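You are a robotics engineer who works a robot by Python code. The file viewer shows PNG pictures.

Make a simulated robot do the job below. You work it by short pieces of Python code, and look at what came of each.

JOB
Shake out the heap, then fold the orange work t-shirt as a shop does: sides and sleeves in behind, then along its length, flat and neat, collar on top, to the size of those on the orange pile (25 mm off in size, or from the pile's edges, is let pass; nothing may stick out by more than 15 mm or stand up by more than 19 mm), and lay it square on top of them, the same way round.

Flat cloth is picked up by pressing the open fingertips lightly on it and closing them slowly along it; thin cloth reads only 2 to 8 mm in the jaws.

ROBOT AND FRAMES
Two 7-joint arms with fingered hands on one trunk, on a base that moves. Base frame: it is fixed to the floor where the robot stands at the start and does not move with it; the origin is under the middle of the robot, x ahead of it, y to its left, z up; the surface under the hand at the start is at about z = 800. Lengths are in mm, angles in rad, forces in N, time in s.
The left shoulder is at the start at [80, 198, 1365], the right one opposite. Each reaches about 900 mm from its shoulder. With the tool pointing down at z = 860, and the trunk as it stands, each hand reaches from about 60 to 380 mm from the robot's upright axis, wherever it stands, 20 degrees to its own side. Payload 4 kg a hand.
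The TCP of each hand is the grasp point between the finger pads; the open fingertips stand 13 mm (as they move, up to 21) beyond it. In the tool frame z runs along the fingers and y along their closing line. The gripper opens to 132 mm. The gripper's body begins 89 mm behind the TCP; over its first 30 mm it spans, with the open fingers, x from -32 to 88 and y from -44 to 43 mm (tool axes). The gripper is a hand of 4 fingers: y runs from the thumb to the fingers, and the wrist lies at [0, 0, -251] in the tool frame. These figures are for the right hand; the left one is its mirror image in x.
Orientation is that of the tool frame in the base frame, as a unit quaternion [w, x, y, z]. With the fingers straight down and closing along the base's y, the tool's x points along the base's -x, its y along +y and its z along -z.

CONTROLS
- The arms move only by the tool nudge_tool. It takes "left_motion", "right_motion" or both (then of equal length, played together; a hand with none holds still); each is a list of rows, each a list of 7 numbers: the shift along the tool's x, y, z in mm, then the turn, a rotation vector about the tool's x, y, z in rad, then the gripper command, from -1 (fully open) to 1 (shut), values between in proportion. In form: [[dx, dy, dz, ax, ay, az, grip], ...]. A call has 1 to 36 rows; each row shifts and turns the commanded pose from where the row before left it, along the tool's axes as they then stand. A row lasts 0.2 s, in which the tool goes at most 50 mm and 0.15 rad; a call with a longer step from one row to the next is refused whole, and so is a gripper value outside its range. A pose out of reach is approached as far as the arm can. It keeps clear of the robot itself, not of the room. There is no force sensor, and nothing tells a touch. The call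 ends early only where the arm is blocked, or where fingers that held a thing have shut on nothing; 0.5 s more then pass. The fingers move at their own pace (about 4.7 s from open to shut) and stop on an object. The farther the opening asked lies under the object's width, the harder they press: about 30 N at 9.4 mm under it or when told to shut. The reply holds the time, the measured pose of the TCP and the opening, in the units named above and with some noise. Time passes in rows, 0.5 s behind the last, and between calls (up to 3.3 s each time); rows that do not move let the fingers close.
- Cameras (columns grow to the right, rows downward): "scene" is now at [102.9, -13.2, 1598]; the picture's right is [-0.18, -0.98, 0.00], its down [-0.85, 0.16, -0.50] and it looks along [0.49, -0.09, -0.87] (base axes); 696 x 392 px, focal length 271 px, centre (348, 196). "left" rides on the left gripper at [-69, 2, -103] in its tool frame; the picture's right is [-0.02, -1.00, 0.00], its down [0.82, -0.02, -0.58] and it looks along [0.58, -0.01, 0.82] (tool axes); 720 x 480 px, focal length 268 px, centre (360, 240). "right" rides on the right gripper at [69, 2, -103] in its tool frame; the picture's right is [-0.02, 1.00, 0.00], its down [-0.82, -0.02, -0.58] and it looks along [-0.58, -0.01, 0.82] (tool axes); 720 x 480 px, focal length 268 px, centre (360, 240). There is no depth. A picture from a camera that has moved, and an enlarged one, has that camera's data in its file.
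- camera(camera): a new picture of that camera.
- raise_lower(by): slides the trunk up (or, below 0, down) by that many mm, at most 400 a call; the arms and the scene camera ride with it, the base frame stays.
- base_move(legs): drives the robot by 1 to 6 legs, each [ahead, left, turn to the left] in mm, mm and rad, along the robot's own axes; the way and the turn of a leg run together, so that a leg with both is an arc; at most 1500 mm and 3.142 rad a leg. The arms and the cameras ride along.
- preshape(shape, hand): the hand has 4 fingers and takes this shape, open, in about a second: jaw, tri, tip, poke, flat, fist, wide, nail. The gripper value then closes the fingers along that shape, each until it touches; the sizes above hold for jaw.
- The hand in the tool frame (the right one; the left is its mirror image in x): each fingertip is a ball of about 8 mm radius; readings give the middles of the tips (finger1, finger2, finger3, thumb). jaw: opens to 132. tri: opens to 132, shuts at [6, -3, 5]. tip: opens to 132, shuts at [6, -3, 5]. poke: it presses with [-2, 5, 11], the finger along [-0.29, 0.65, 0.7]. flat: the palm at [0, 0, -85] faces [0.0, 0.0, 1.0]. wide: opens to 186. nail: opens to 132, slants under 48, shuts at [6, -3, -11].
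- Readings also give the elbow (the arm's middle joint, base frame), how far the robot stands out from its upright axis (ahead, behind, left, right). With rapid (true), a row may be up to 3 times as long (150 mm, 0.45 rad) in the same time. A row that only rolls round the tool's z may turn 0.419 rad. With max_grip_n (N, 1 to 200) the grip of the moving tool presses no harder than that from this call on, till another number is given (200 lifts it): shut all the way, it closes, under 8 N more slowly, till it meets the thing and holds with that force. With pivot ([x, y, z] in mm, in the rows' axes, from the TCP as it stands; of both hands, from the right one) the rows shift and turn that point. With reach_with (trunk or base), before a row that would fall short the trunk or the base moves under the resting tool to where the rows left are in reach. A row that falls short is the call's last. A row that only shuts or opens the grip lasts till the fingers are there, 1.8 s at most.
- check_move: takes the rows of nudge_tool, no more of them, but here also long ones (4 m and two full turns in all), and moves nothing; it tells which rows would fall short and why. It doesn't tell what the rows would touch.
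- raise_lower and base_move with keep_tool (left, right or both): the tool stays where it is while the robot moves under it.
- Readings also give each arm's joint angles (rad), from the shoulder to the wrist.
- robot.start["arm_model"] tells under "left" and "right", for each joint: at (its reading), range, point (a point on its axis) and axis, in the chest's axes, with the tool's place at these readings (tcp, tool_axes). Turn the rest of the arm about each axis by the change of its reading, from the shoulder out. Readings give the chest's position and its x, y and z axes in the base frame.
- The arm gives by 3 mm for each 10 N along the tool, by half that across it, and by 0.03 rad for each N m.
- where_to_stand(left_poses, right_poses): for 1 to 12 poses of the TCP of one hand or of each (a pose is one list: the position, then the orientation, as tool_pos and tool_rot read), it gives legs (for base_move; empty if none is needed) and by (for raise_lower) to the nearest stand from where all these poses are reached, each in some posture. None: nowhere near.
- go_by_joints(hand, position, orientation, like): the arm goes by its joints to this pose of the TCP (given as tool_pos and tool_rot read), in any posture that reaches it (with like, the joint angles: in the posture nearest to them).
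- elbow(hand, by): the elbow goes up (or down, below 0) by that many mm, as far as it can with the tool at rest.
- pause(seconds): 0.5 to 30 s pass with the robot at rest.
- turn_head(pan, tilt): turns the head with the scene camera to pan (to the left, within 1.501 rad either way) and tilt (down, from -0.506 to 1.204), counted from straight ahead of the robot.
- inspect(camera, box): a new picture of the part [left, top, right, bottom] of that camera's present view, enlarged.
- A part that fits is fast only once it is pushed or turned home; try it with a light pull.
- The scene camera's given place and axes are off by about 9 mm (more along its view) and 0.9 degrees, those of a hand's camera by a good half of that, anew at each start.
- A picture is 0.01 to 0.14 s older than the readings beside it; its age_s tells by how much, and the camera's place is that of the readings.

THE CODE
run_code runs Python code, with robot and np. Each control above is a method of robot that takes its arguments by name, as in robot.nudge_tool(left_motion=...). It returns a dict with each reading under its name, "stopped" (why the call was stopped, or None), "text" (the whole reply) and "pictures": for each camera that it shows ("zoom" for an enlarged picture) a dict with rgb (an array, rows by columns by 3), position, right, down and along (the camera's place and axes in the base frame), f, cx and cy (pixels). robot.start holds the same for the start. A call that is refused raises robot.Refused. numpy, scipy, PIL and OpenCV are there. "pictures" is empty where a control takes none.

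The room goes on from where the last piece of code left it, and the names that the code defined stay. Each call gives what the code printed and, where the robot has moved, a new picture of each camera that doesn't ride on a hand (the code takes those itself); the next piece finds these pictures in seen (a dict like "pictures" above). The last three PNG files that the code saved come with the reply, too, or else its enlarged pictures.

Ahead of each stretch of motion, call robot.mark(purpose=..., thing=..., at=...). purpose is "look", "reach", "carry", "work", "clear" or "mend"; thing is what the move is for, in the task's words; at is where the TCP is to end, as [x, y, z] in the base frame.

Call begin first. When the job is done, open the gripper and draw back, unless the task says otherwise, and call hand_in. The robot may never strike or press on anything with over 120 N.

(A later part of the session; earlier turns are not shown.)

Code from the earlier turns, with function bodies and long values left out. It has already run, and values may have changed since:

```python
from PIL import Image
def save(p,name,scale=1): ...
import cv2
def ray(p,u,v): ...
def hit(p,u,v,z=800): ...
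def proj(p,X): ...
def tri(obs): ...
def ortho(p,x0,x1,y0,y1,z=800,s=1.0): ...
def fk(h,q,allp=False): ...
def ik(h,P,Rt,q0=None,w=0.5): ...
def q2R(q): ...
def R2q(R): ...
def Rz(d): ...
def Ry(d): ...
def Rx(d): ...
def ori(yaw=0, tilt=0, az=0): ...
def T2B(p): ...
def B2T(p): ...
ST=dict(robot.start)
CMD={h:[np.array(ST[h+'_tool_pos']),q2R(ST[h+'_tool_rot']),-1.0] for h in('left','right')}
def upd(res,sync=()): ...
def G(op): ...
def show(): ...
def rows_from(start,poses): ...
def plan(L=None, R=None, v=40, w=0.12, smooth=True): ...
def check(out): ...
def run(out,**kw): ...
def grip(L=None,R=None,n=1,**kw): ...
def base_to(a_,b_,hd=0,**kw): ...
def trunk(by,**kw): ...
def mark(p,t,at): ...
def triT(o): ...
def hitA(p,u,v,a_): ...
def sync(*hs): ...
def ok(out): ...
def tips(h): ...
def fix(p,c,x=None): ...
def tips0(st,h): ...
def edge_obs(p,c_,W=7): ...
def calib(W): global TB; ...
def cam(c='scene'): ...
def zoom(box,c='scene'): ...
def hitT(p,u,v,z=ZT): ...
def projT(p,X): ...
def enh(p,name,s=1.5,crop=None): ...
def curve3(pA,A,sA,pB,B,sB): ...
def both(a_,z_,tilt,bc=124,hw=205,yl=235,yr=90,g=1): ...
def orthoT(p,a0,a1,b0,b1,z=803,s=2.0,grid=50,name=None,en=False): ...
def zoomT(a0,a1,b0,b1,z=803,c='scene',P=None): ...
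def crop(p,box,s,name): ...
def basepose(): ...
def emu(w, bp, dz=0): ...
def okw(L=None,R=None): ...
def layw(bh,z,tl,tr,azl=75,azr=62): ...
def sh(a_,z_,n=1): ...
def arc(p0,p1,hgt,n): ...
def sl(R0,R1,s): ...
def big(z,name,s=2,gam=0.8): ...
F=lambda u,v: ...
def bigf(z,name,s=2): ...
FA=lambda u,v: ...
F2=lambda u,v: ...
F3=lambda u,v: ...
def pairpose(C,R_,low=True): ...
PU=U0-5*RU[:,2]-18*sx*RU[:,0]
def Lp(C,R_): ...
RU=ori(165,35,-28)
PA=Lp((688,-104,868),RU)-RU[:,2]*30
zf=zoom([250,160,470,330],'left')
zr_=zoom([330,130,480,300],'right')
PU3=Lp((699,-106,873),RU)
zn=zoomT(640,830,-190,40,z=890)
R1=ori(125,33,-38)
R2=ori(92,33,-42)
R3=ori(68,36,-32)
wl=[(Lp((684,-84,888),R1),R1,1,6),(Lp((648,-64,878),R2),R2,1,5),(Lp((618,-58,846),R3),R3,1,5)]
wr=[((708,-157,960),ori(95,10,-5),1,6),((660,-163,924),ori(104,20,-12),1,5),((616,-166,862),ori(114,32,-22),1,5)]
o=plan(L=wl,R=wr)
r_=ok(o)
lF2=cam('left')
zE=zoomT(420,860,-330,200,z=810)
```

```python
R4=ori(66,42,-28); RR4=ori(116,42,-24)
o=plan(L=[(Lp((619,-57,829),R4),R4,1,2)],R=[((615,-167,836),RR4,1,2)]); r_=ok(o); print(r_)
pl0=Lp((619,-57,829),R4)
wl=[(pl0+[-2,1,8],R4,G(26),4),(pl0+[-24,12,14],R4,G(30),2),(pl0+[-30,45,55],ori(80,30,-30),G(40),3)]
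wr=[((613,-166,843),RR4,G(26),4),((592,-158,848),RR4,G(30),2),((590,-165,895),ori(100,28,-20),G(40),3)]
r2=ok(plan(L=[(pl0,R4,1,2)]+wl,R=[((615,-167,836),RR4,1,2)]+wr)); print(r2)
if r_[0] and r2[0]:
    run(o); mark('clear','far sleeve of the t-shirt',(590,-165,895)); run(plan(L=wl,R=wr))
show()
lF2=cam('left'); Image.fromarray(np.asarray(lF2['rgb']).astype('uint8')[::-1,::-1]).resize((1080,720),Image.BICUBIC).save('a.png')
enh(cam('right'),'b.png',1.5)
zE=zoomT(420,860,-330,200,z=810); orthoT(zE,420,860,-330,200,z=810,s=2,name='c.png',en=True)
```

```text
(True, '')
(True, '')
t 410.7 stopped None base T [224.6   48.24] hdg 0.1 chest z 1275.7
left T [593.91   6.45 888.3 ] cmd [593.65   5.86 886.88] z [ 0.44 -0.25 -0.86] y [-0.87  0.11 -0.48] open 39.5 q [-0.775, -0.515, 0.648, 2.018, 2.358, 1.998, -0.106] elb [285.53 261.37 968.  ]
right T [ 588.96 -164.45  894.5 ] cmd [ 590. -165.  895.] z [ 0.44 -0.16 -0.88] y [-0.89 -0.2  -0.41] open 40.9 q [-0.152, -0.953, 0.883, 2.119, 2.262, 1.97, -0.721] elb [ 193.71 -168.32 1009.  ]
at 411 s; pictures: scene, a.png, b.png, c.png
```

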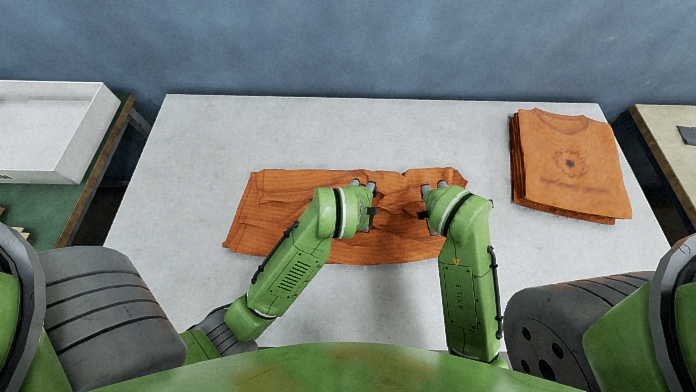

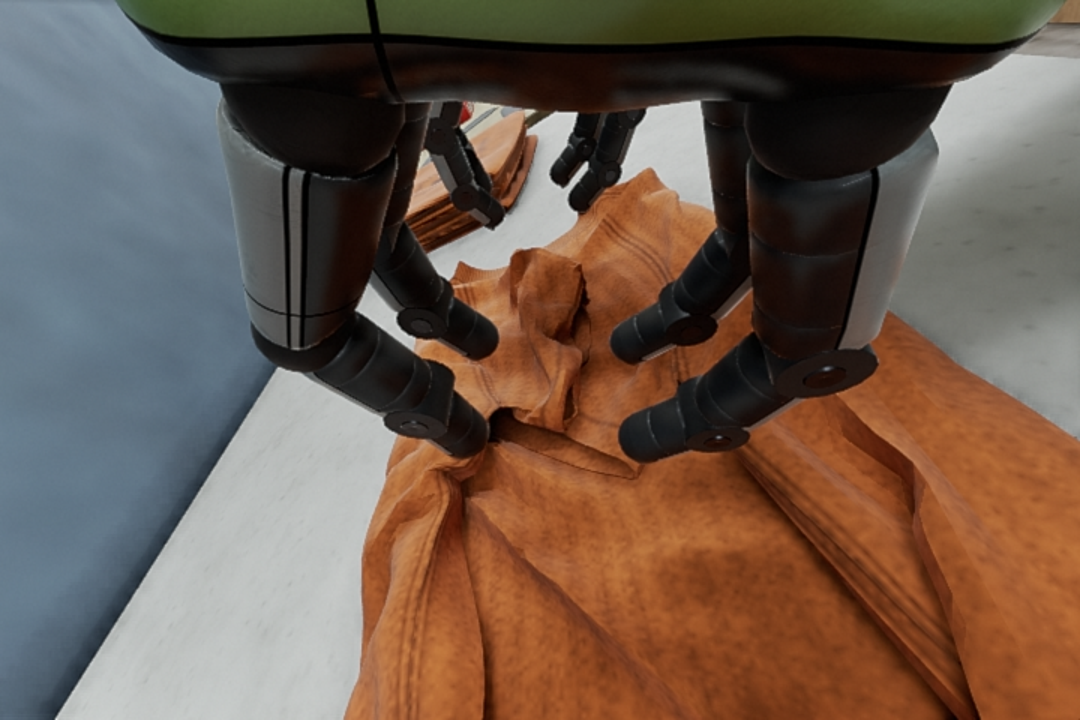

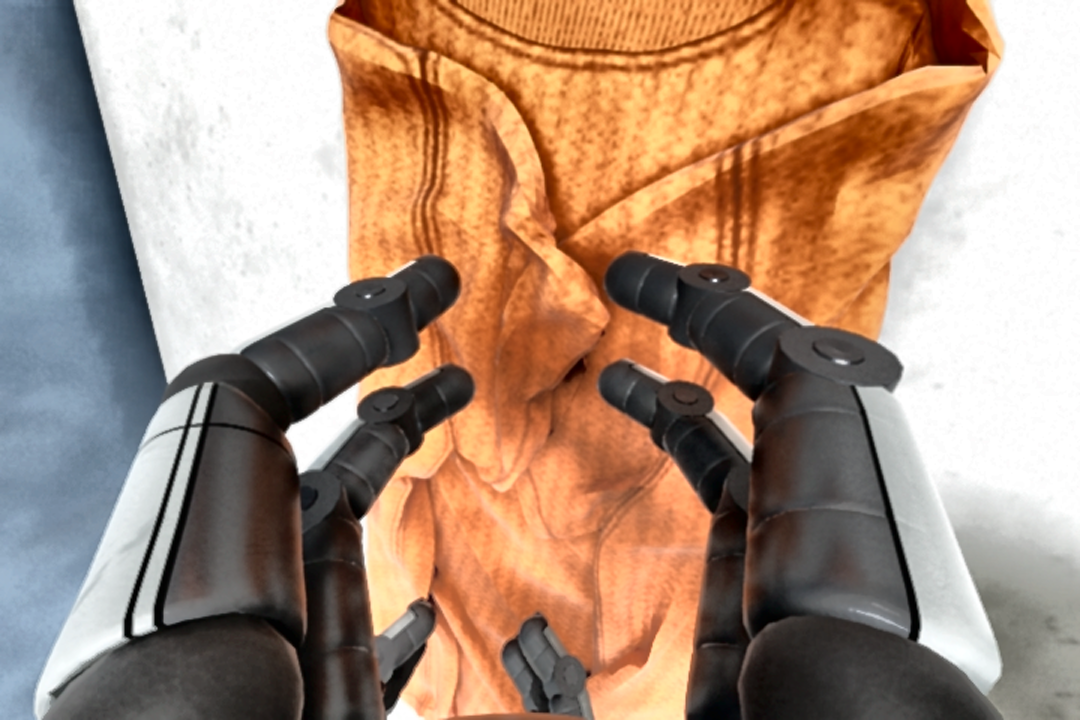

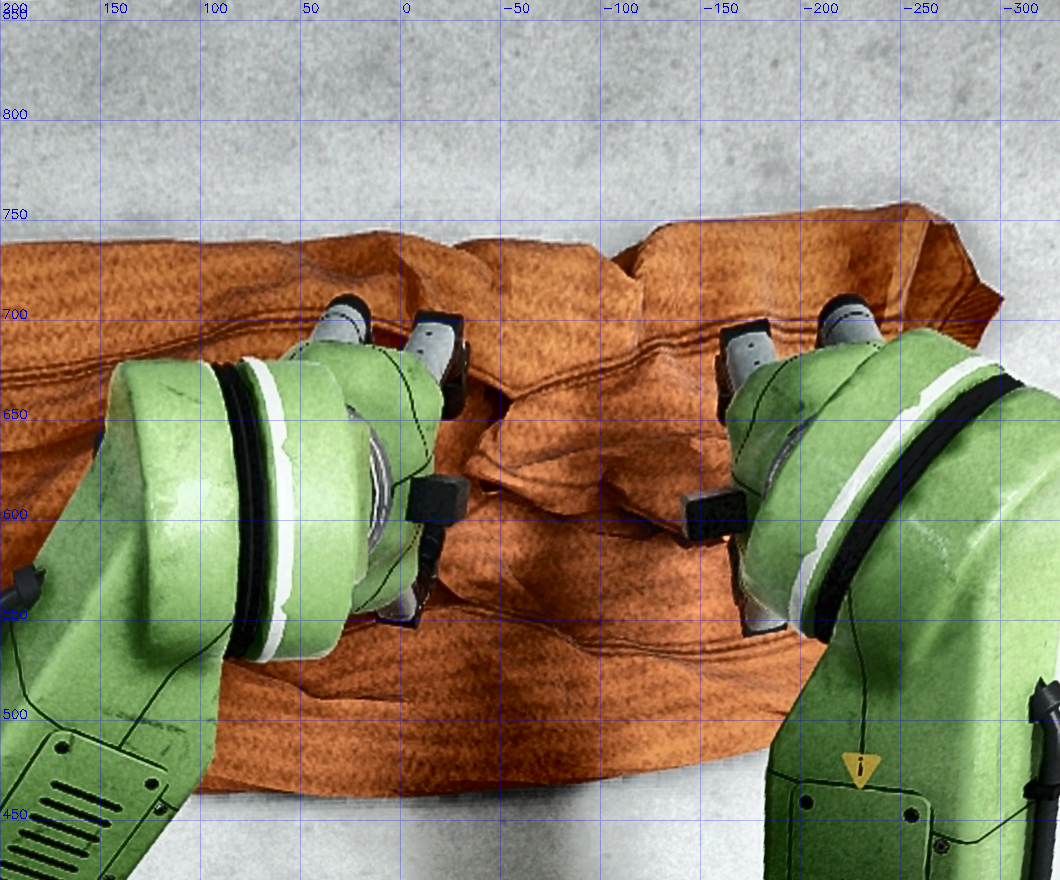

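```python
def sweep(views,a0,a1,b0,b1,z0=798,z1=875,dz=1.5,s=1.0,win=15,sig=3.0):
    zs=np.arange(z0,z1,dz); best=None; S=[]
    for z in zs:
        H=[];M=[]
        for p in views:
            im=orthoT(p,a0,a1,b0,b1,z=z,s=s,grid=0).astype('float32')
            m=((im[...,0]-im[...,2])>0.28*im[...,0])&(im[...,0]>35); g=np.log(im[...,1]+im[...,0]*0.5+8)
            mf=m.astype('float32'); lo=cv2.GaussianBlur(g*mf,(0,0),sig*s)/(cv2.GaussianBlur(mf,(0,0),sig*s)+1e-6)
            h=cv2.GaussianBlur((g-lo)*mf,(0,0),0.8*s); H.append(h); M.append(mf)
        num=0;den=0; k=(int(win*s)|1,)*2
        for i in range(len(H)):
            for j in range(i+1,len(H)):
                mm=M[i]*M[j]; c=cv2.blur(H[i]*H[j]*mm,k)/np.sqrt(cv2.blur(H[i]**2*mm,k)*cv2.blur(H[j]**2*mm,k)+1e-10)
                w=(cv2.blur(mm,k)>0.6).astype('float32'); num=num+np.nan_to_num(c)*w; den=den+w
        S.append(num/np.maximum(den,1))
    S=np.array(S); S=np.array([cv2.GaussianBlur(x.astype('float32'),(0,0),2*s) for x in S])
    return zs[S.argmax(0)],S.max(0)
def showH(Zm,C,a0,a1,b0,b1,name,zlo=800,zhi=850,thr=0.35,s=1.0,up=2,step=25):
    im=cv2.applyColorMap(np.clip((Zm-zlo)/(zhi-zlo)*255,0,255).astype('uint8'),cv2.COLORMAP_TURBO)[...,::-1].copy(); im[C<thr]=255
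    im=cv2.resize(im,None,fx=up,fy=up,interpolation=cv2.INTER_NEAREST); k=s*up
    for A in range(int(np.ceil(a0/step))*step,int(a1),step):
        for B in range(int(np.ceil(b0/step))*step,int(b1),step):
            i,j=int((a1-A)*s),int((b1-B)*s)
            if i<Zm.shape[0] and j<Zm.shape[1] and C[i,j]>=thr: cv2.putText(im,'%d'%(Zm[i,j]-800),(int(j*up)-8,int(i*up)+4),0,.42,(0,0,0),1,cv2.LINE_AA)
    for A in range(int(np.ceil(a0/50))*50,int(a1)+1,50): cv2.putText(im,str(A),(2,int((a1-A)*k)+4),0,.45,(120,0,120),1)
    for B in range(int(np.ceil(b0/50))*50,int(b1)+1,50): cv2.putText(im,str(B),(int((b1-B)*k)-12,12),0,.45,(120,0,120),1)
    Image.fromarray(im).save(name)
vS=zoomT(440,780,-310,60,z=820); vR=zoom([200,0,680,330],'right'); vL=zoom([240,90,600,330],'left')
Zm,C=sweep([vS,vR],440,780,-310,60); showH(Zm,C,440,780,-310,60,'a.png',up=3,thr=0.3)
Zm2,C2=sweep([vL,vR,vS],440,780,-310,60); showH(Zm2,C2,440,780,-310,60,'b.png',up=3,thr=0.25)
bigf(zoom([290,130,450,310],'left'),'c.png')
```

```text
at 411 s; pictures: a.png, b.png, c.png
```

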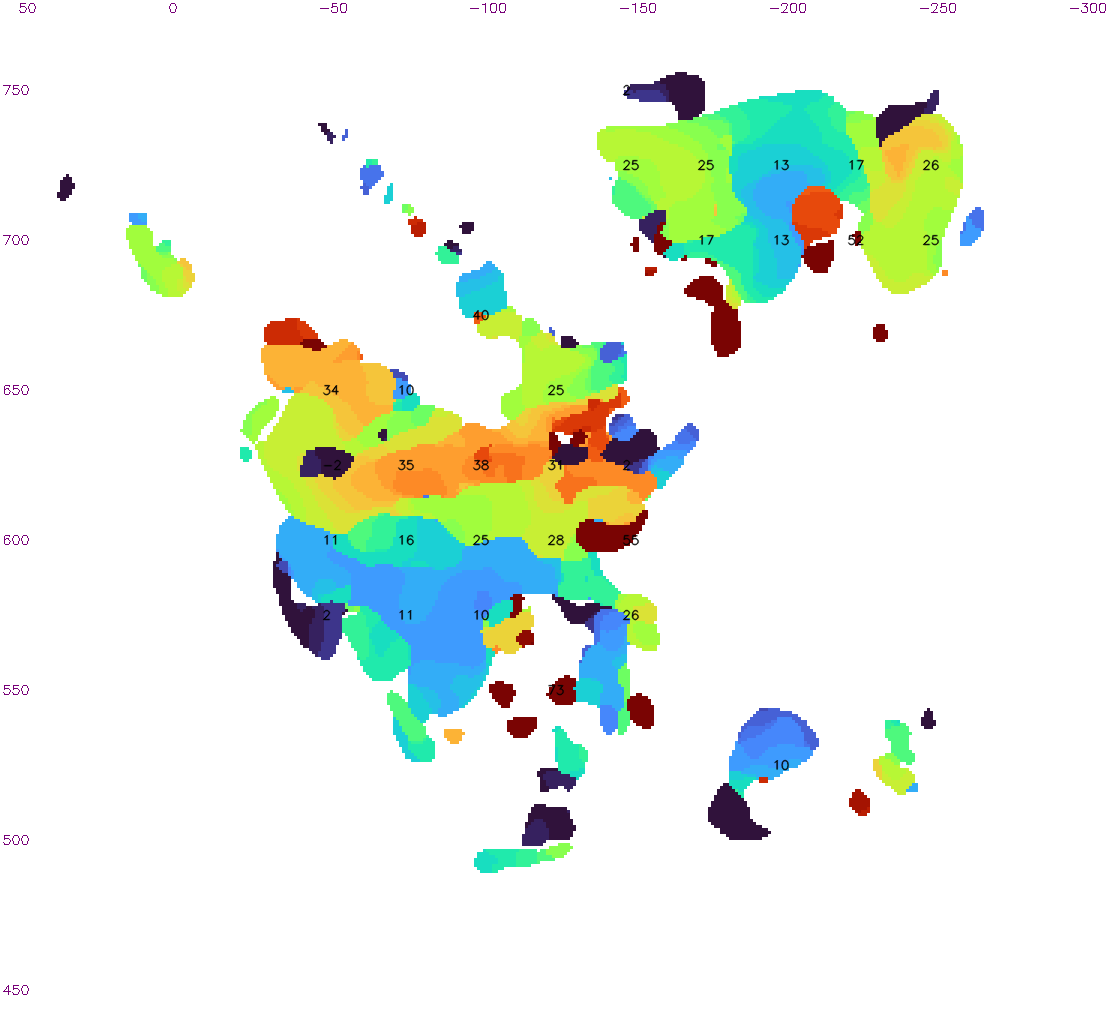

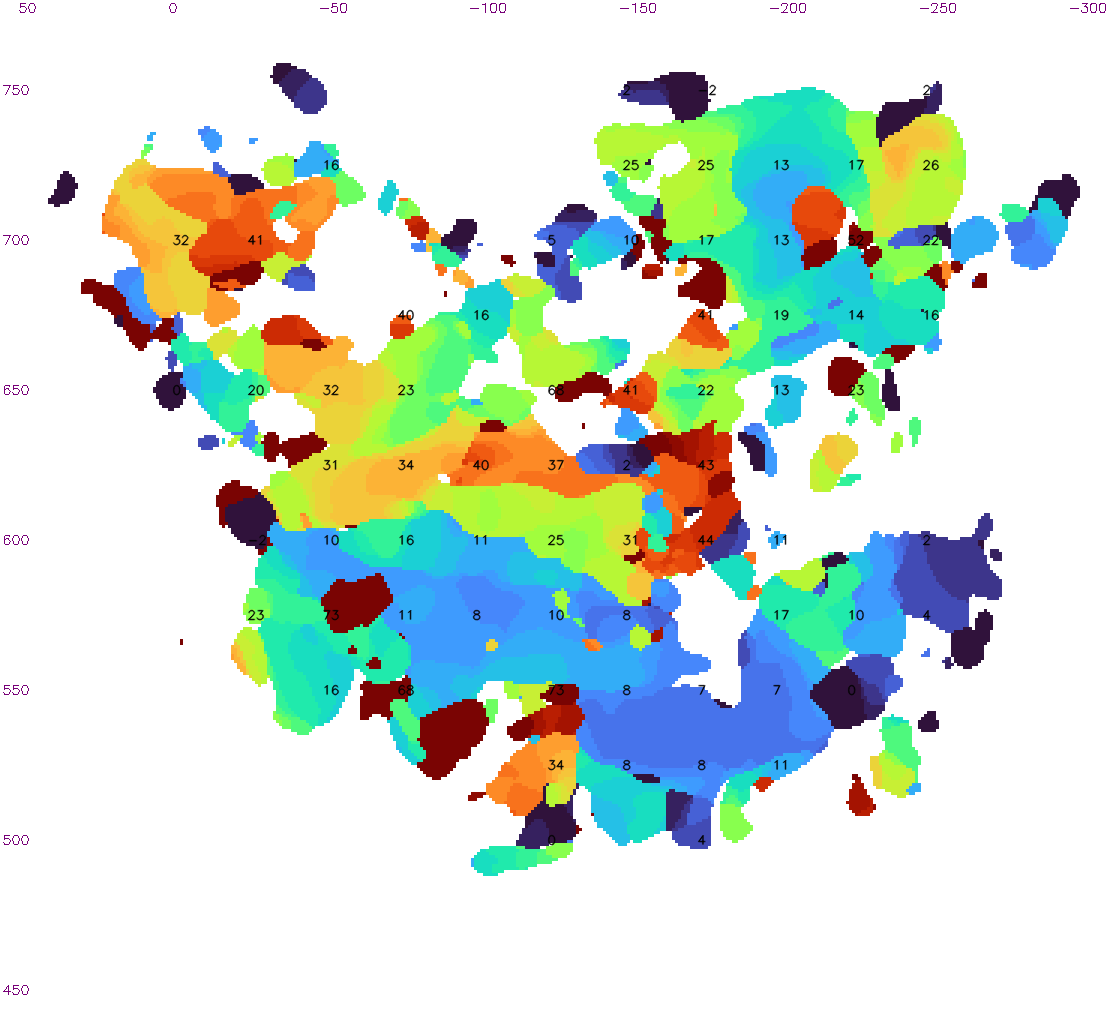

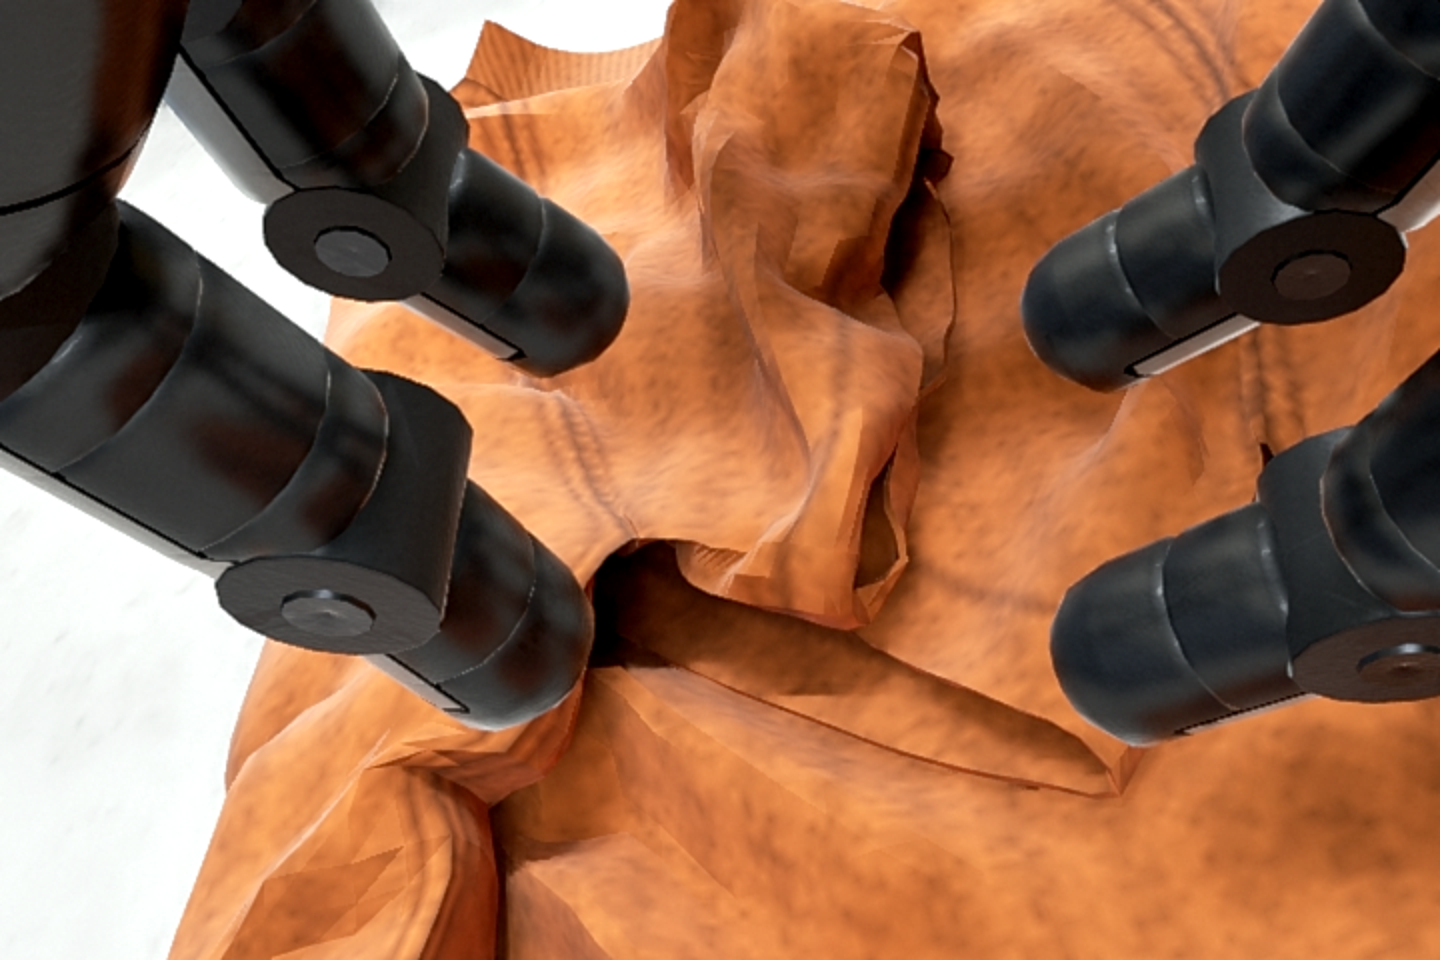

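```python
mark('work','t-shirt, smoothing the far side flat',(620,-160,825))
r1=upd(robot.preshape(shape='fist',hand='right')); r2=upd(robot.preshape(shape='fist',hand='left')); print(r2['text'])
sync(); print(CMD['left'][2],CMD['right'][2])
for h in ('left','right'):
    print(h,[np.round(CMD[h][1].T@(np.array(x)-np.array(ST[h+'_tool_pos']))) for x in tips(h)])
Image.fromarray(np.asarray(cam('left')['rgb']).astype('uint8')[::-1,::-1]).resize((1080,720),Image.BICUBIC).save('a.png')
Image.fromarray(np.asarray(cam('right')['rgb']).astype('uint8')[::-1,::-1]).resize((1080,720),Image.BICUBIC).save('b.png')
```

```text
time: 413.9
left_tool_pos: [562.5, -190.8, 888.3]
left_tool_rot: [0.047, -0.487, 0.833, -0.259]
left_opening: 0.0
left_shape: fist
left_fingertips: [[-17.8, -3.6, 5.9], [18.0, 3.4, 7.8], [17.7, -3.7, 6.2], [-19.3, -8.7, -1.3]]
left_joint angles: [-0.775, -0.515, 0.648, 2.018, 2.358, 1.998, -0.106]
left_elbow: [356.0, 152.0, 968.0]
right_tool_pos: [501.2, -350.3, 894.5]
right_tool_rot: [0.043, -0.627, 0.741, -0.238]
right_opening: 0.0
right_shape: fist
right_fingertips: [[18.0, -11.8, 0.6], [-18.4, -11.4, -92.8], [-18.0, 12.9, -38.9], [18.8, -19.2, -4.2]]
right_joint angles: [-0.152, -0.953, 0.883, 2.119, 2.262, 1.97, -0.723]
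right_elbow: [127.0, -223.0, 1009.0]
trunk travel left (down, up): [-689.0, 151.0]
robot x, y, heading: [227.9, -28.9, -0.336]
stands out: [410.0, 280.0, 340.0, 290.0]
chest position: [227.4, -30.8, 1275.7]
chest axes: [[0.9453, -0.3261, -0.0004], [0.3261, 0.9453, 0.0003], [0.0003, -0.0004, 1.0]]
head pan, tilt: [0.0, 1.101]
0.3939393939393939 0.3939393939393939
left [array([-18.,  -4.,   6.]), array([18.,  3.,  8.]), array([18., -4.,  6.]), array([-19.,  -9.,  -1.])]
right [array([ 18., -12.,   1.]), array([-18., -11., -93.]), array([-18.,  13., -39.]), array([ 19., -19.,  -4.])]
at 414 s; pictures: scene, a.png, b.png
```

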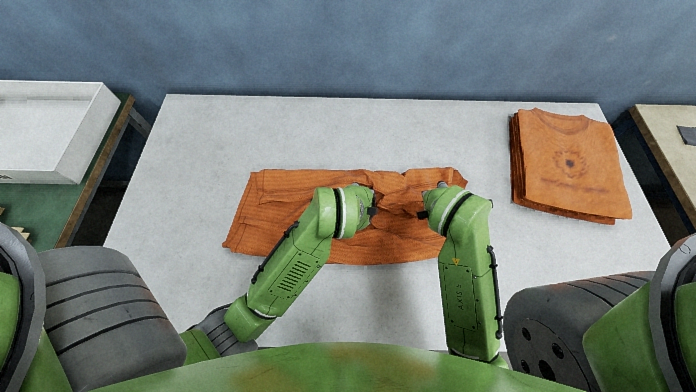

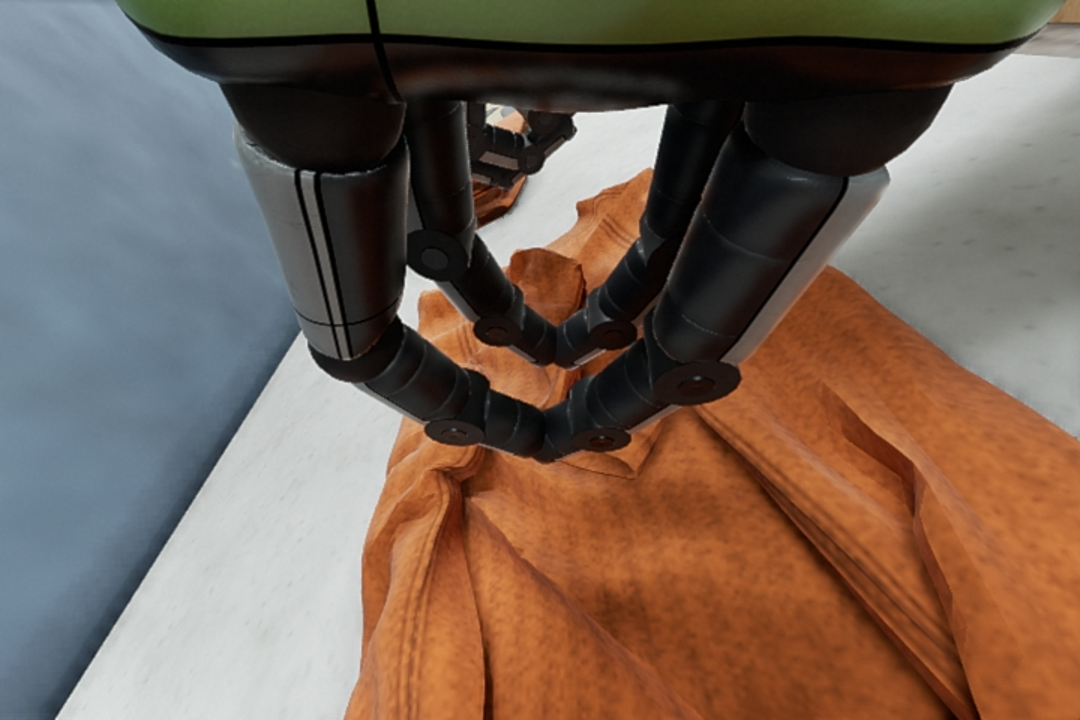

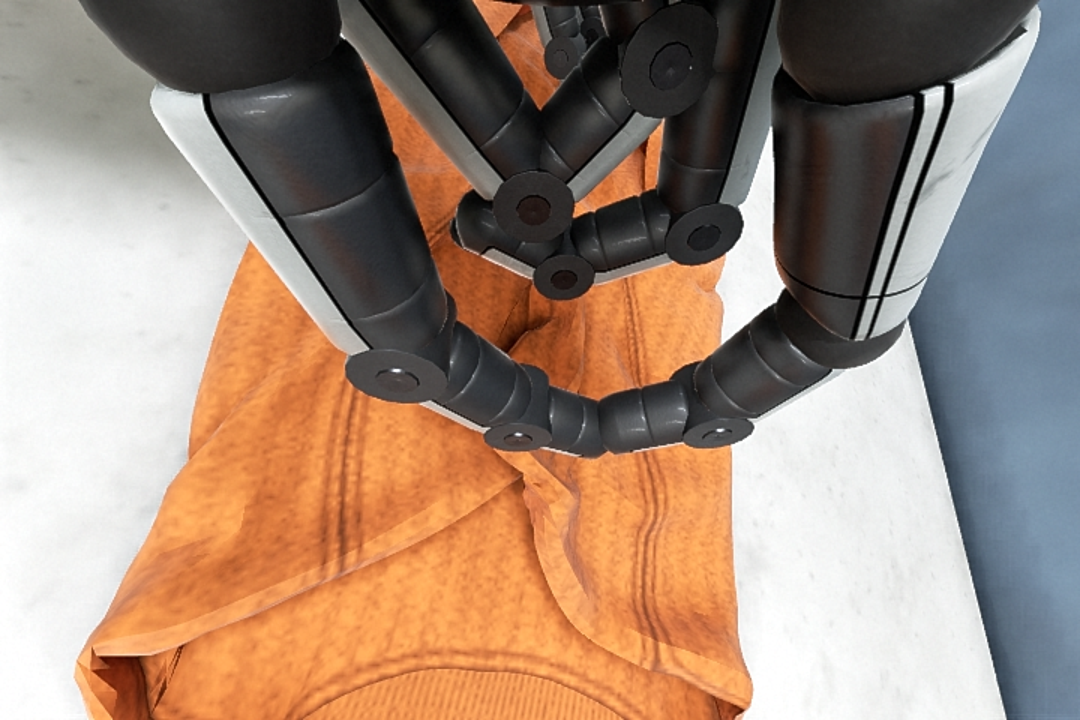

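```python
upd(robot.preshape(shape='jaw',hand='right')); r2=upd(robot.preshape(shape='jaw',hand='left')); sync(); show()
for h in ('left','right'):
    print(h,ST[h+'_opening'],[np.round(CMD[h][1].T@(np.array(x)-np.array(ST[h+'_tool_pos']))) for x in tips(h)])
Image.fromarray(np.asarray(cam('left')['rgb']).astype('uint8')[::-1,::-1]).resize((1080,720),Image.BICUBIC).save('a.png')
Image.fromarray(np.asarray(cam('right')['rgb']).astype('uint8')[::-1,::-1]).resize((1080,720),Image.BICUBIC).save('b.png')
# closed finger geometry from the stored picture of the shut right hand: knuckle axes seen on the near pair (tool x = +27)
def toolpt(u,v,xp):
    d=np.array([-0.02,1,0])*(u-360)/268+np.array([-0.82,-0.02,-0.58])*(v-240)/268+np.array([-0.58,-0.01,0.82]); o=np.array([69,2,-103.]); return np.round(o+d*(xp-69)/d[0],1)
for nm,u,v in [('DIP+',632/1.5,274/1.5),('PIP+',743/1.5,340/1.5),('DIP-',455/1.5,287/1.5),('PIP-',318/1.5,362/1.5)]: print(nm,toolpt(u,v,27))
```

```text
t 415.7 stopped None base T [224.6   48.24] hdg 0.1 chest z 1275.7
left T [593.94   6.36 888.2 ] cmd [593.94   6.36 888.2 ] z [ 0.44 -0.25 -0.86] y [-0.87  0.11 -0.48] open 131.9 q [-0.775, -0.515, 0.648, 2.018, 2.358, 1.997, -0.106] elb [285.53 261.37 968.  ]
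right T [ 588.96 -164.45  894.5 ] cmd [ 588.96 -164.45  894.5 ] z [ 0.44 -0.16 -0.88] y [-0.89 -0.21 -0.41] open 131.9 q [-0.152, -0.953, 0.883, 2.119, 2.262, 1.97, -0.723] elb [ 193.71 -168.32 1009.  ]
left 131.9 [array([-18.,  65.,  11.]), array([18., 67., 10.]), array([ 18., -63.,  11.]), array([-19., -77.,   4.])]
right 131.9 [array([18., 75.,  6.]), array([-17.,  75.,   6.]), array([-18., -75.,   5.]), array([ 19., -75.,   5.])]
DIP+ [27.  24.9 -6.1]
PIP+ [ 27.   39.9 -38.1]
DIP- [ 27.  -19.4 -12. ]
PIP- [ 27.  -39.2 -43.1]
at 416 s; pictures: scene, a.png, b.png
```

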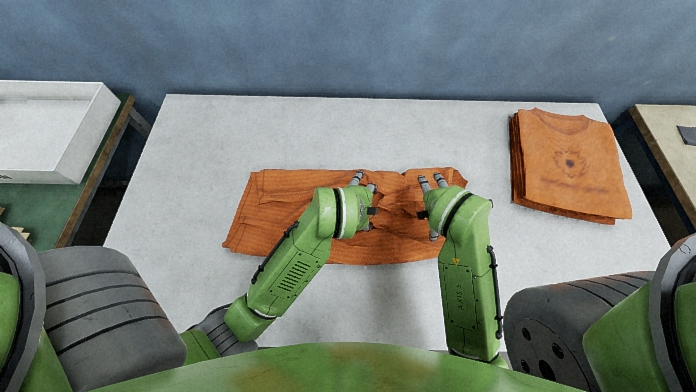

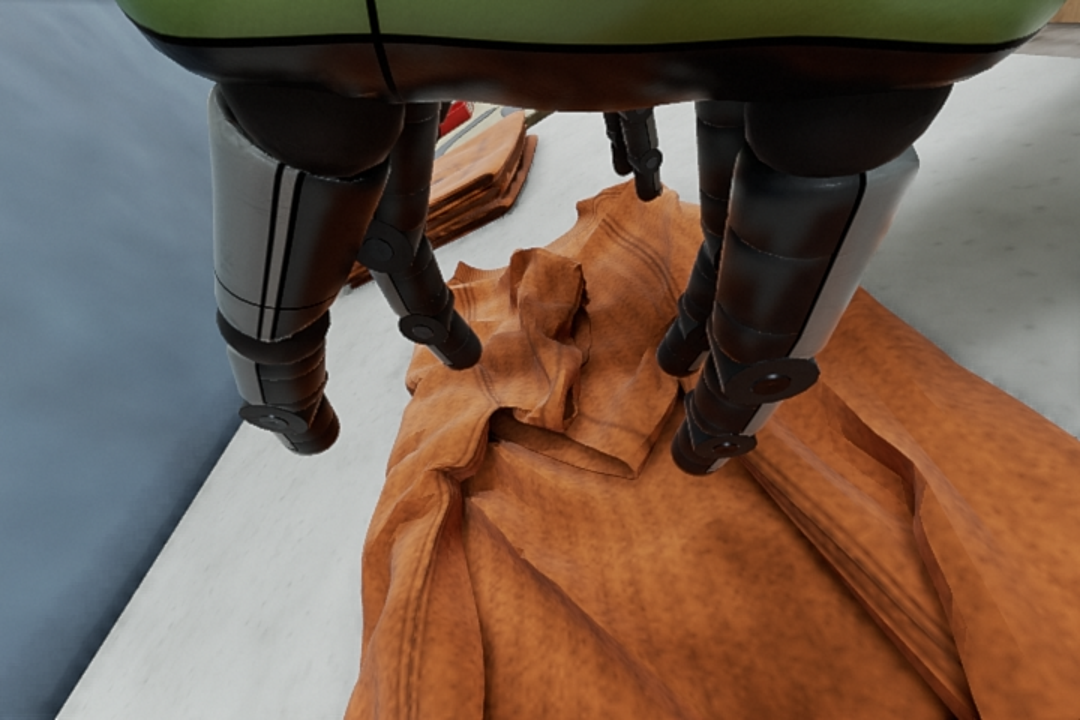

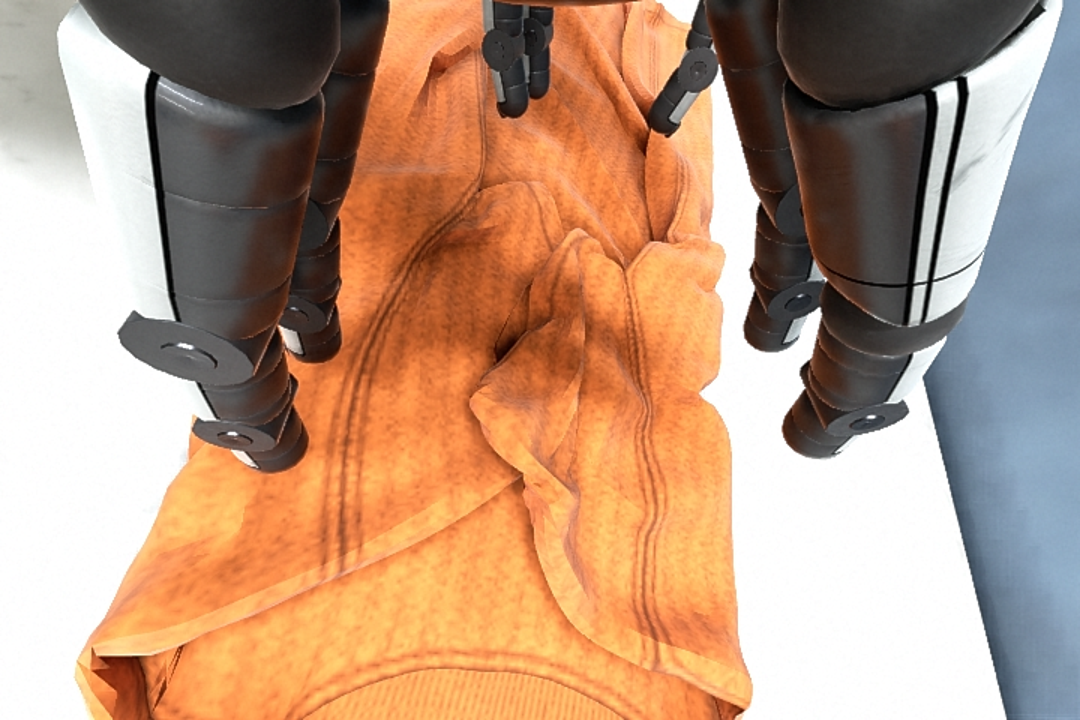

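```python
def lowest(R_):
    # height of the lowest point of the shut fingers relative to the TCP
    pts=[(sx_*18,sy*y,z,r) for sx_ in(-1,1) for sy in(-1,1) for y,z,r in((8,5,8),(23,-9,9),(40,-40,11))]
    return min((R_@np.array(p[:3],float))[2]-p[3] for p in pts)
GC=G(3)
RP=ori(95,22,-10); RLp=ori(90,18,0)
pr_=np.array([722,-195,806.-lowest(RP)]); pl_=np.array([703,205,804.5-lowest(RLp)]); print(pr_,pl_)
mark('work','t-shirt, smoothing the far side flat',pl_+[-20,38,0])
wl=[((650,110,915),ori(85,22,-10),GC,7),(pl_+[-5,-5,70],RLp,GC,7),(pl_+[0,0,45],RLp,GC,6)]
wr=[((655,-180,915),ori(98,24,-15),GC,7),(pr_+[-5,0,70],RP,GC,7),(pr_+[0,0,45],RP,GC,6)]
o=plan(L=wl,R=wr); r_=ok(o); print(r_, ok(plan(L=wl+[(pl_,RLp,GC,3),(pl_+[-20,38,0],Rz(8)@RLp,GC,3)],R=wr+[(pr_,RP,GC,3),(pr_,RP,GC,3)])))
if r_[0]: run(o)
show()
vS0=zoomT(420,800,-320,300,z=815); orthoT(vS0,420,800,-320,400,z=812,s=1.8,name='a.png',en=True)
Image.fromarray(np.asarray(cam('left')['rgb']).astype('uint8')[::-1,::-1]).resize((1080,720),Image.BICUBIC).save('b.png')
```

```text
[ 722.   -195.    823.28] [703.   205.   819.73]
(True, '') (True, '')
t 421.0 stopped None base T [224.6   48.24] hdg 0.1 chest z 1275.7
left T [703.02 204.59 863.7 ] cmd [703.   205.   864.73] z [ 0.3  -0.   -0.95] y [-0.95 -0.   -0.3 ] open 6.3 q [-0.127, -0.375, 0.812, 1.658, 2.306, 2.238, -0.691] elb [345.01 239.87 983.  ]
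right T [ 722.71 -194.63  867.6 ] cmd [ 722.   -195.    868.28] z [ 0.37 -0.07 -0.93] y [-0.93 -0.1  -0.36] open 3.8 q [0.091, -0.45, 0.935, 1.564, 2.419, 2.049, -0.871] elb [ 342.12 -153.3   993.  ]
at 421 s; pictures: scene, a.png, b.png
```

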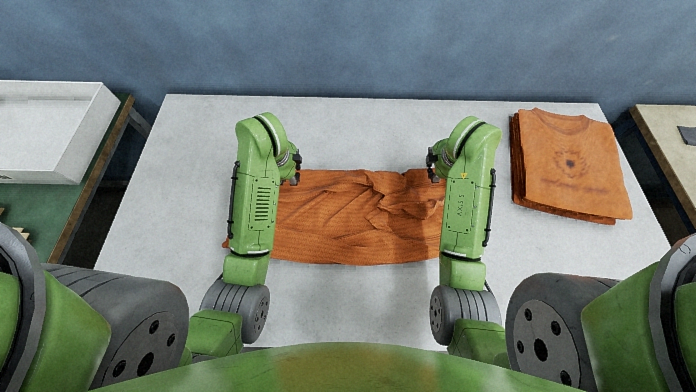

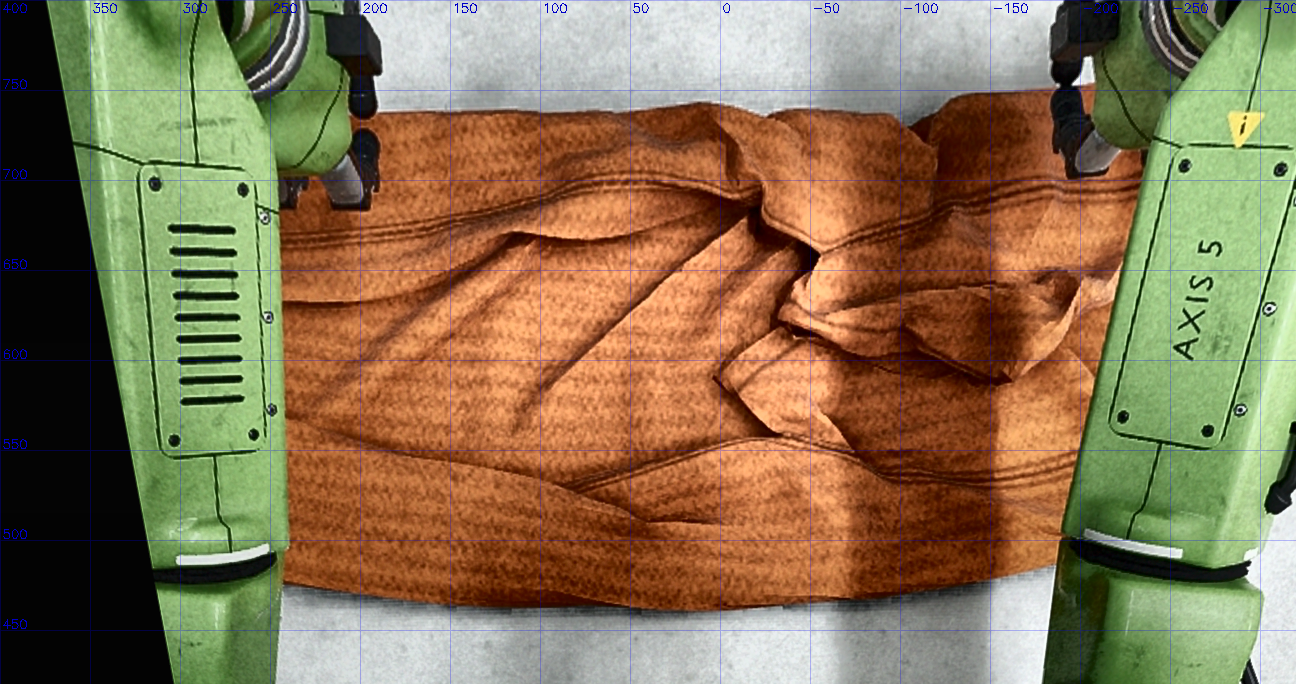

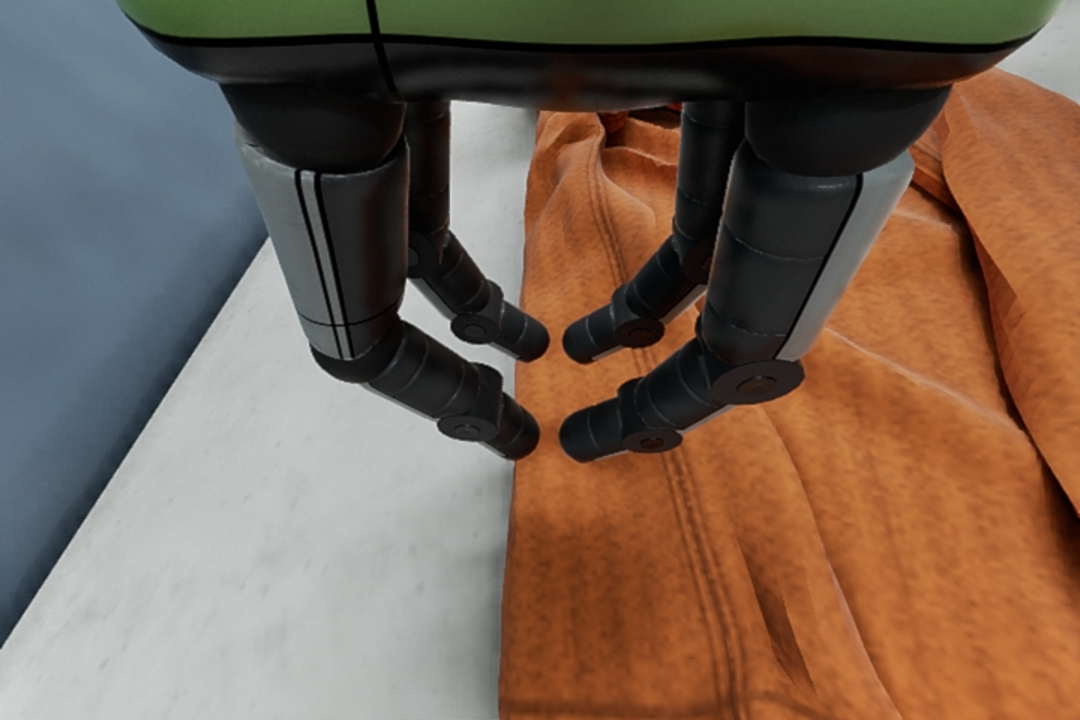

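```python
run(plan(L=[(pl_,RLp,GC,3)],R=[(pr_,RP,GC,3)])); show()
run(plan(L=[(pl_+[-10,34,0],Rz(5)@RLp,GC,5)],R=[(pr_,RP,GC,5)],smooth=False)); show()
vS1=zoomT(420,800,-320,300,z=815); orthoT(vS1,420,800,-320,400,z=812,s=1.8,name='a.png',en=True)
Image.fromarray(np.asarray(cam('left')['rgb']).astype('uint8')[::-1,::-1]).resize((1080,720),Image.BICUBIC).save('b.png')
Image.fromarray(np.asarray(cam('right')['rgb']).astype('uint8')[::-1,::-1]).resize((1080,720),Image.BICUBIC).save('c.png')
```

```text
t 422.1 stopped None base T [224.6   48.24] hdg 0.1 chest z 1275.8
left T [702.34 203.83 819.7 ] cmd [703.   205.   819.73] z [ 0.3  -0.   -0.95] y [-0.95 -0.   -0.3 ] open 3.5 q [-0.131, -0.356, 0.686, 1.651, 2.41, 2.059, -0.578] elb [332.98 240.94 971.  ]
right T [ 722.25 -195.11  823.1 ] cmd [ 722.   -195.    823.28] z [ 0.37 -0.07 -0.93] y [-0.93 -0.1  -0.36] open 2.8 q [0.093, -0.433, 0.82, 1.548, 2.505, 1.885, -0.784] elb [ 331.36 -152.84  982.  ]
t 423.7 stopped None base T [224.6   48.24] hdg 0.1 chest z 1275.7
left T [692.78 237.99 819.6 ] cmd [693.   239.   819.73] z [ 0.3   0.03 -0.95] y [-0.95 -0.08 -0.3 ] open 3.5 q [-0.051, -0.394, 0.691, 1.684, 2.4, 2.066, -0.574] elb [322.5  243.62 971.  ]
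right T [ 722.25 -195.11  823.2 ] cmd [ 722.   -195.    823.28] z [ 0.37 -0.07 -0.93] y [-0.93 -0.1  -0.36] open 2.8 q [0.093, -0.433, 0.82, 1.548, 2.505, 1.887, -0.784] elb [ 331.36 -152.84  982.  ]
at 424 s; pictures: scene, a.png, b.png, c.png
```

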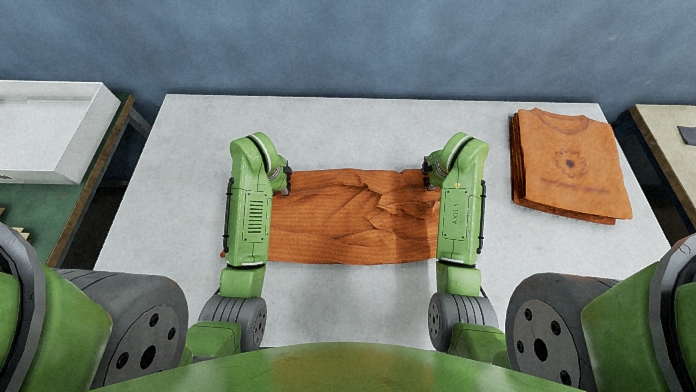

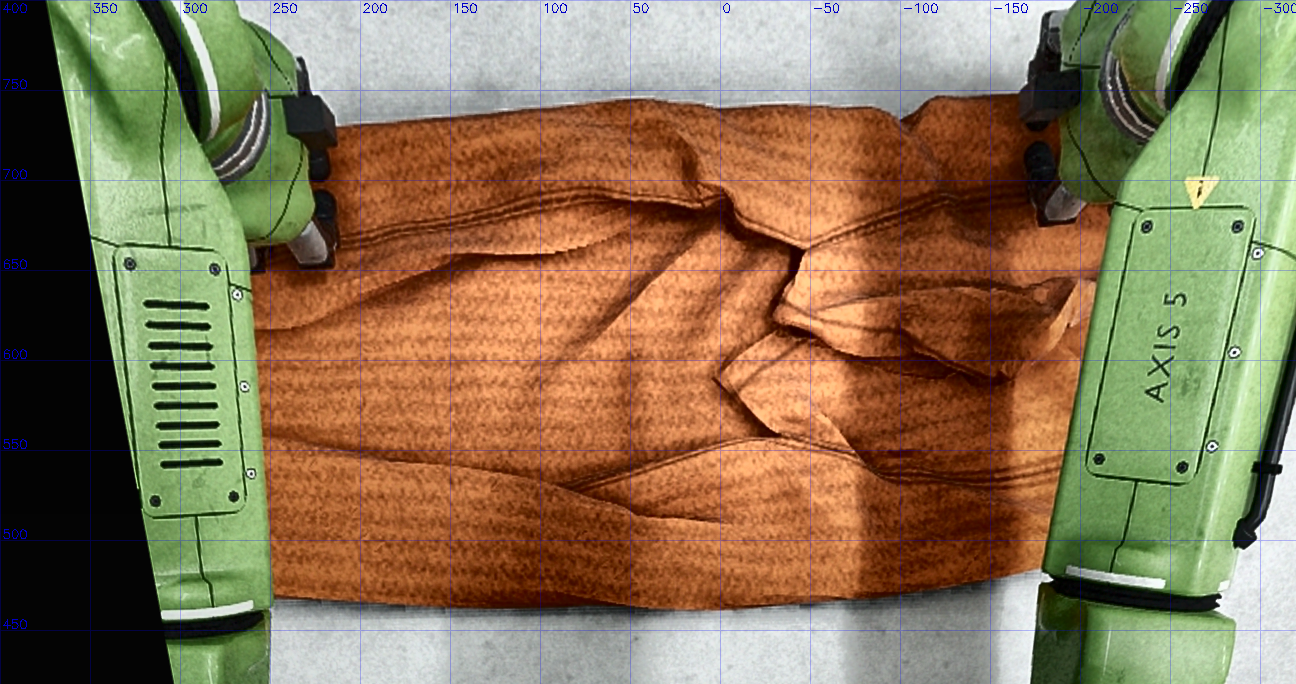

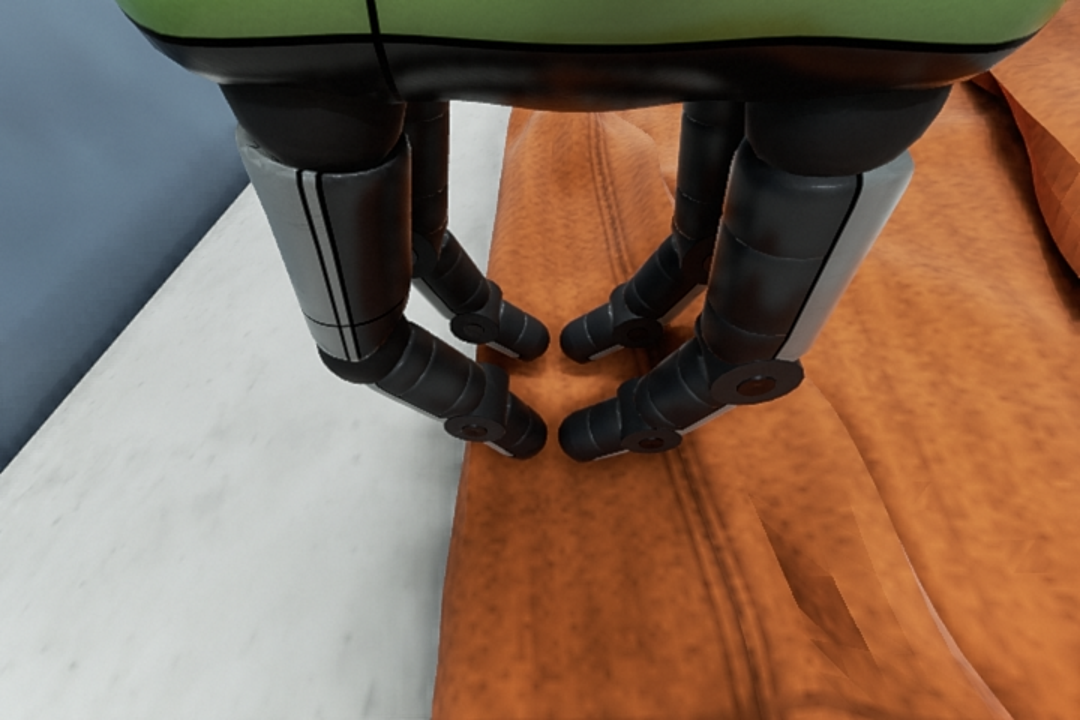

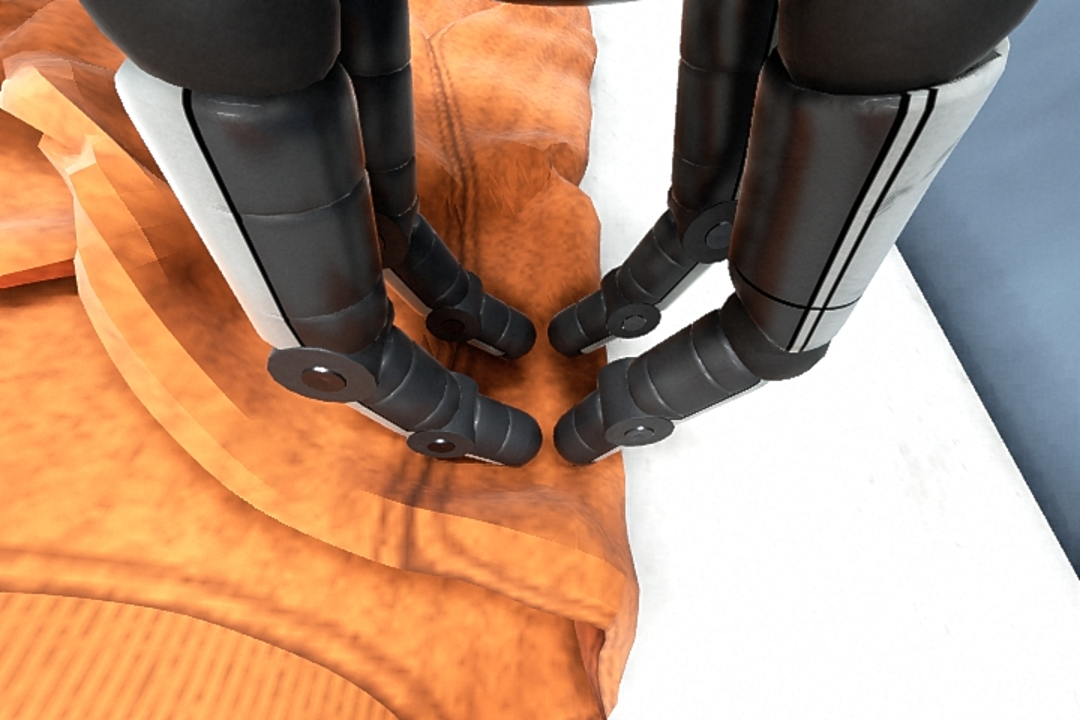

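```python
run(plan(L=[(pl_+[-11,56,0],Rz(7)@RLp,GC,4)],R=[(pr_,RP,GC,4)],smooth=False)); show()
vS1=zoomT(420,800,-320,300,z=815); orthoT(vS1,420,800,-320,400,z=812,s=1.8,name='a.png',en=True)
Image.fromarray(np.asarray(cam('left')['rgb']).astype('uint8')[::-1,::-1]).resize((1080,720),Image.BICUBIC).save('b.png')
Image.fromarray(np.asarray(cam('right')['rgb']).astype('uint8')[::-1,::-1]).resize((1080,720),Image.BICUBIC).save('c.png')
```

```text
t 424.9 stopped None base T [224.6   48.24] hdg 0.1 chest z 1275.7
left T [691.67 259.86 819.8 ] cmd [692.   261.   819.73] z [ 0.3   0.04 -0.95] y [-0.94 -0.12 -0.31] open 3.8 q [0.014, -0.401, 0.691, 1.693, 2.417, 2.059, -0.599] elb [319.95 244.84 971.  ]
right T [ 722.34 -195.08  823.  ] cmd [ 722.   -195.    823.28] z [ 0.37 -0.07 -0.93] y [-0.93 -0.1  -0.36] open 3.1 q [0.093, -0.433, 0.82, 1.548, 2.505, 1.887, -0.784] elb [ 331.36 -152.84  982.  ]
at 425 s; pictures: scene, a.png, b.png, c.png
```

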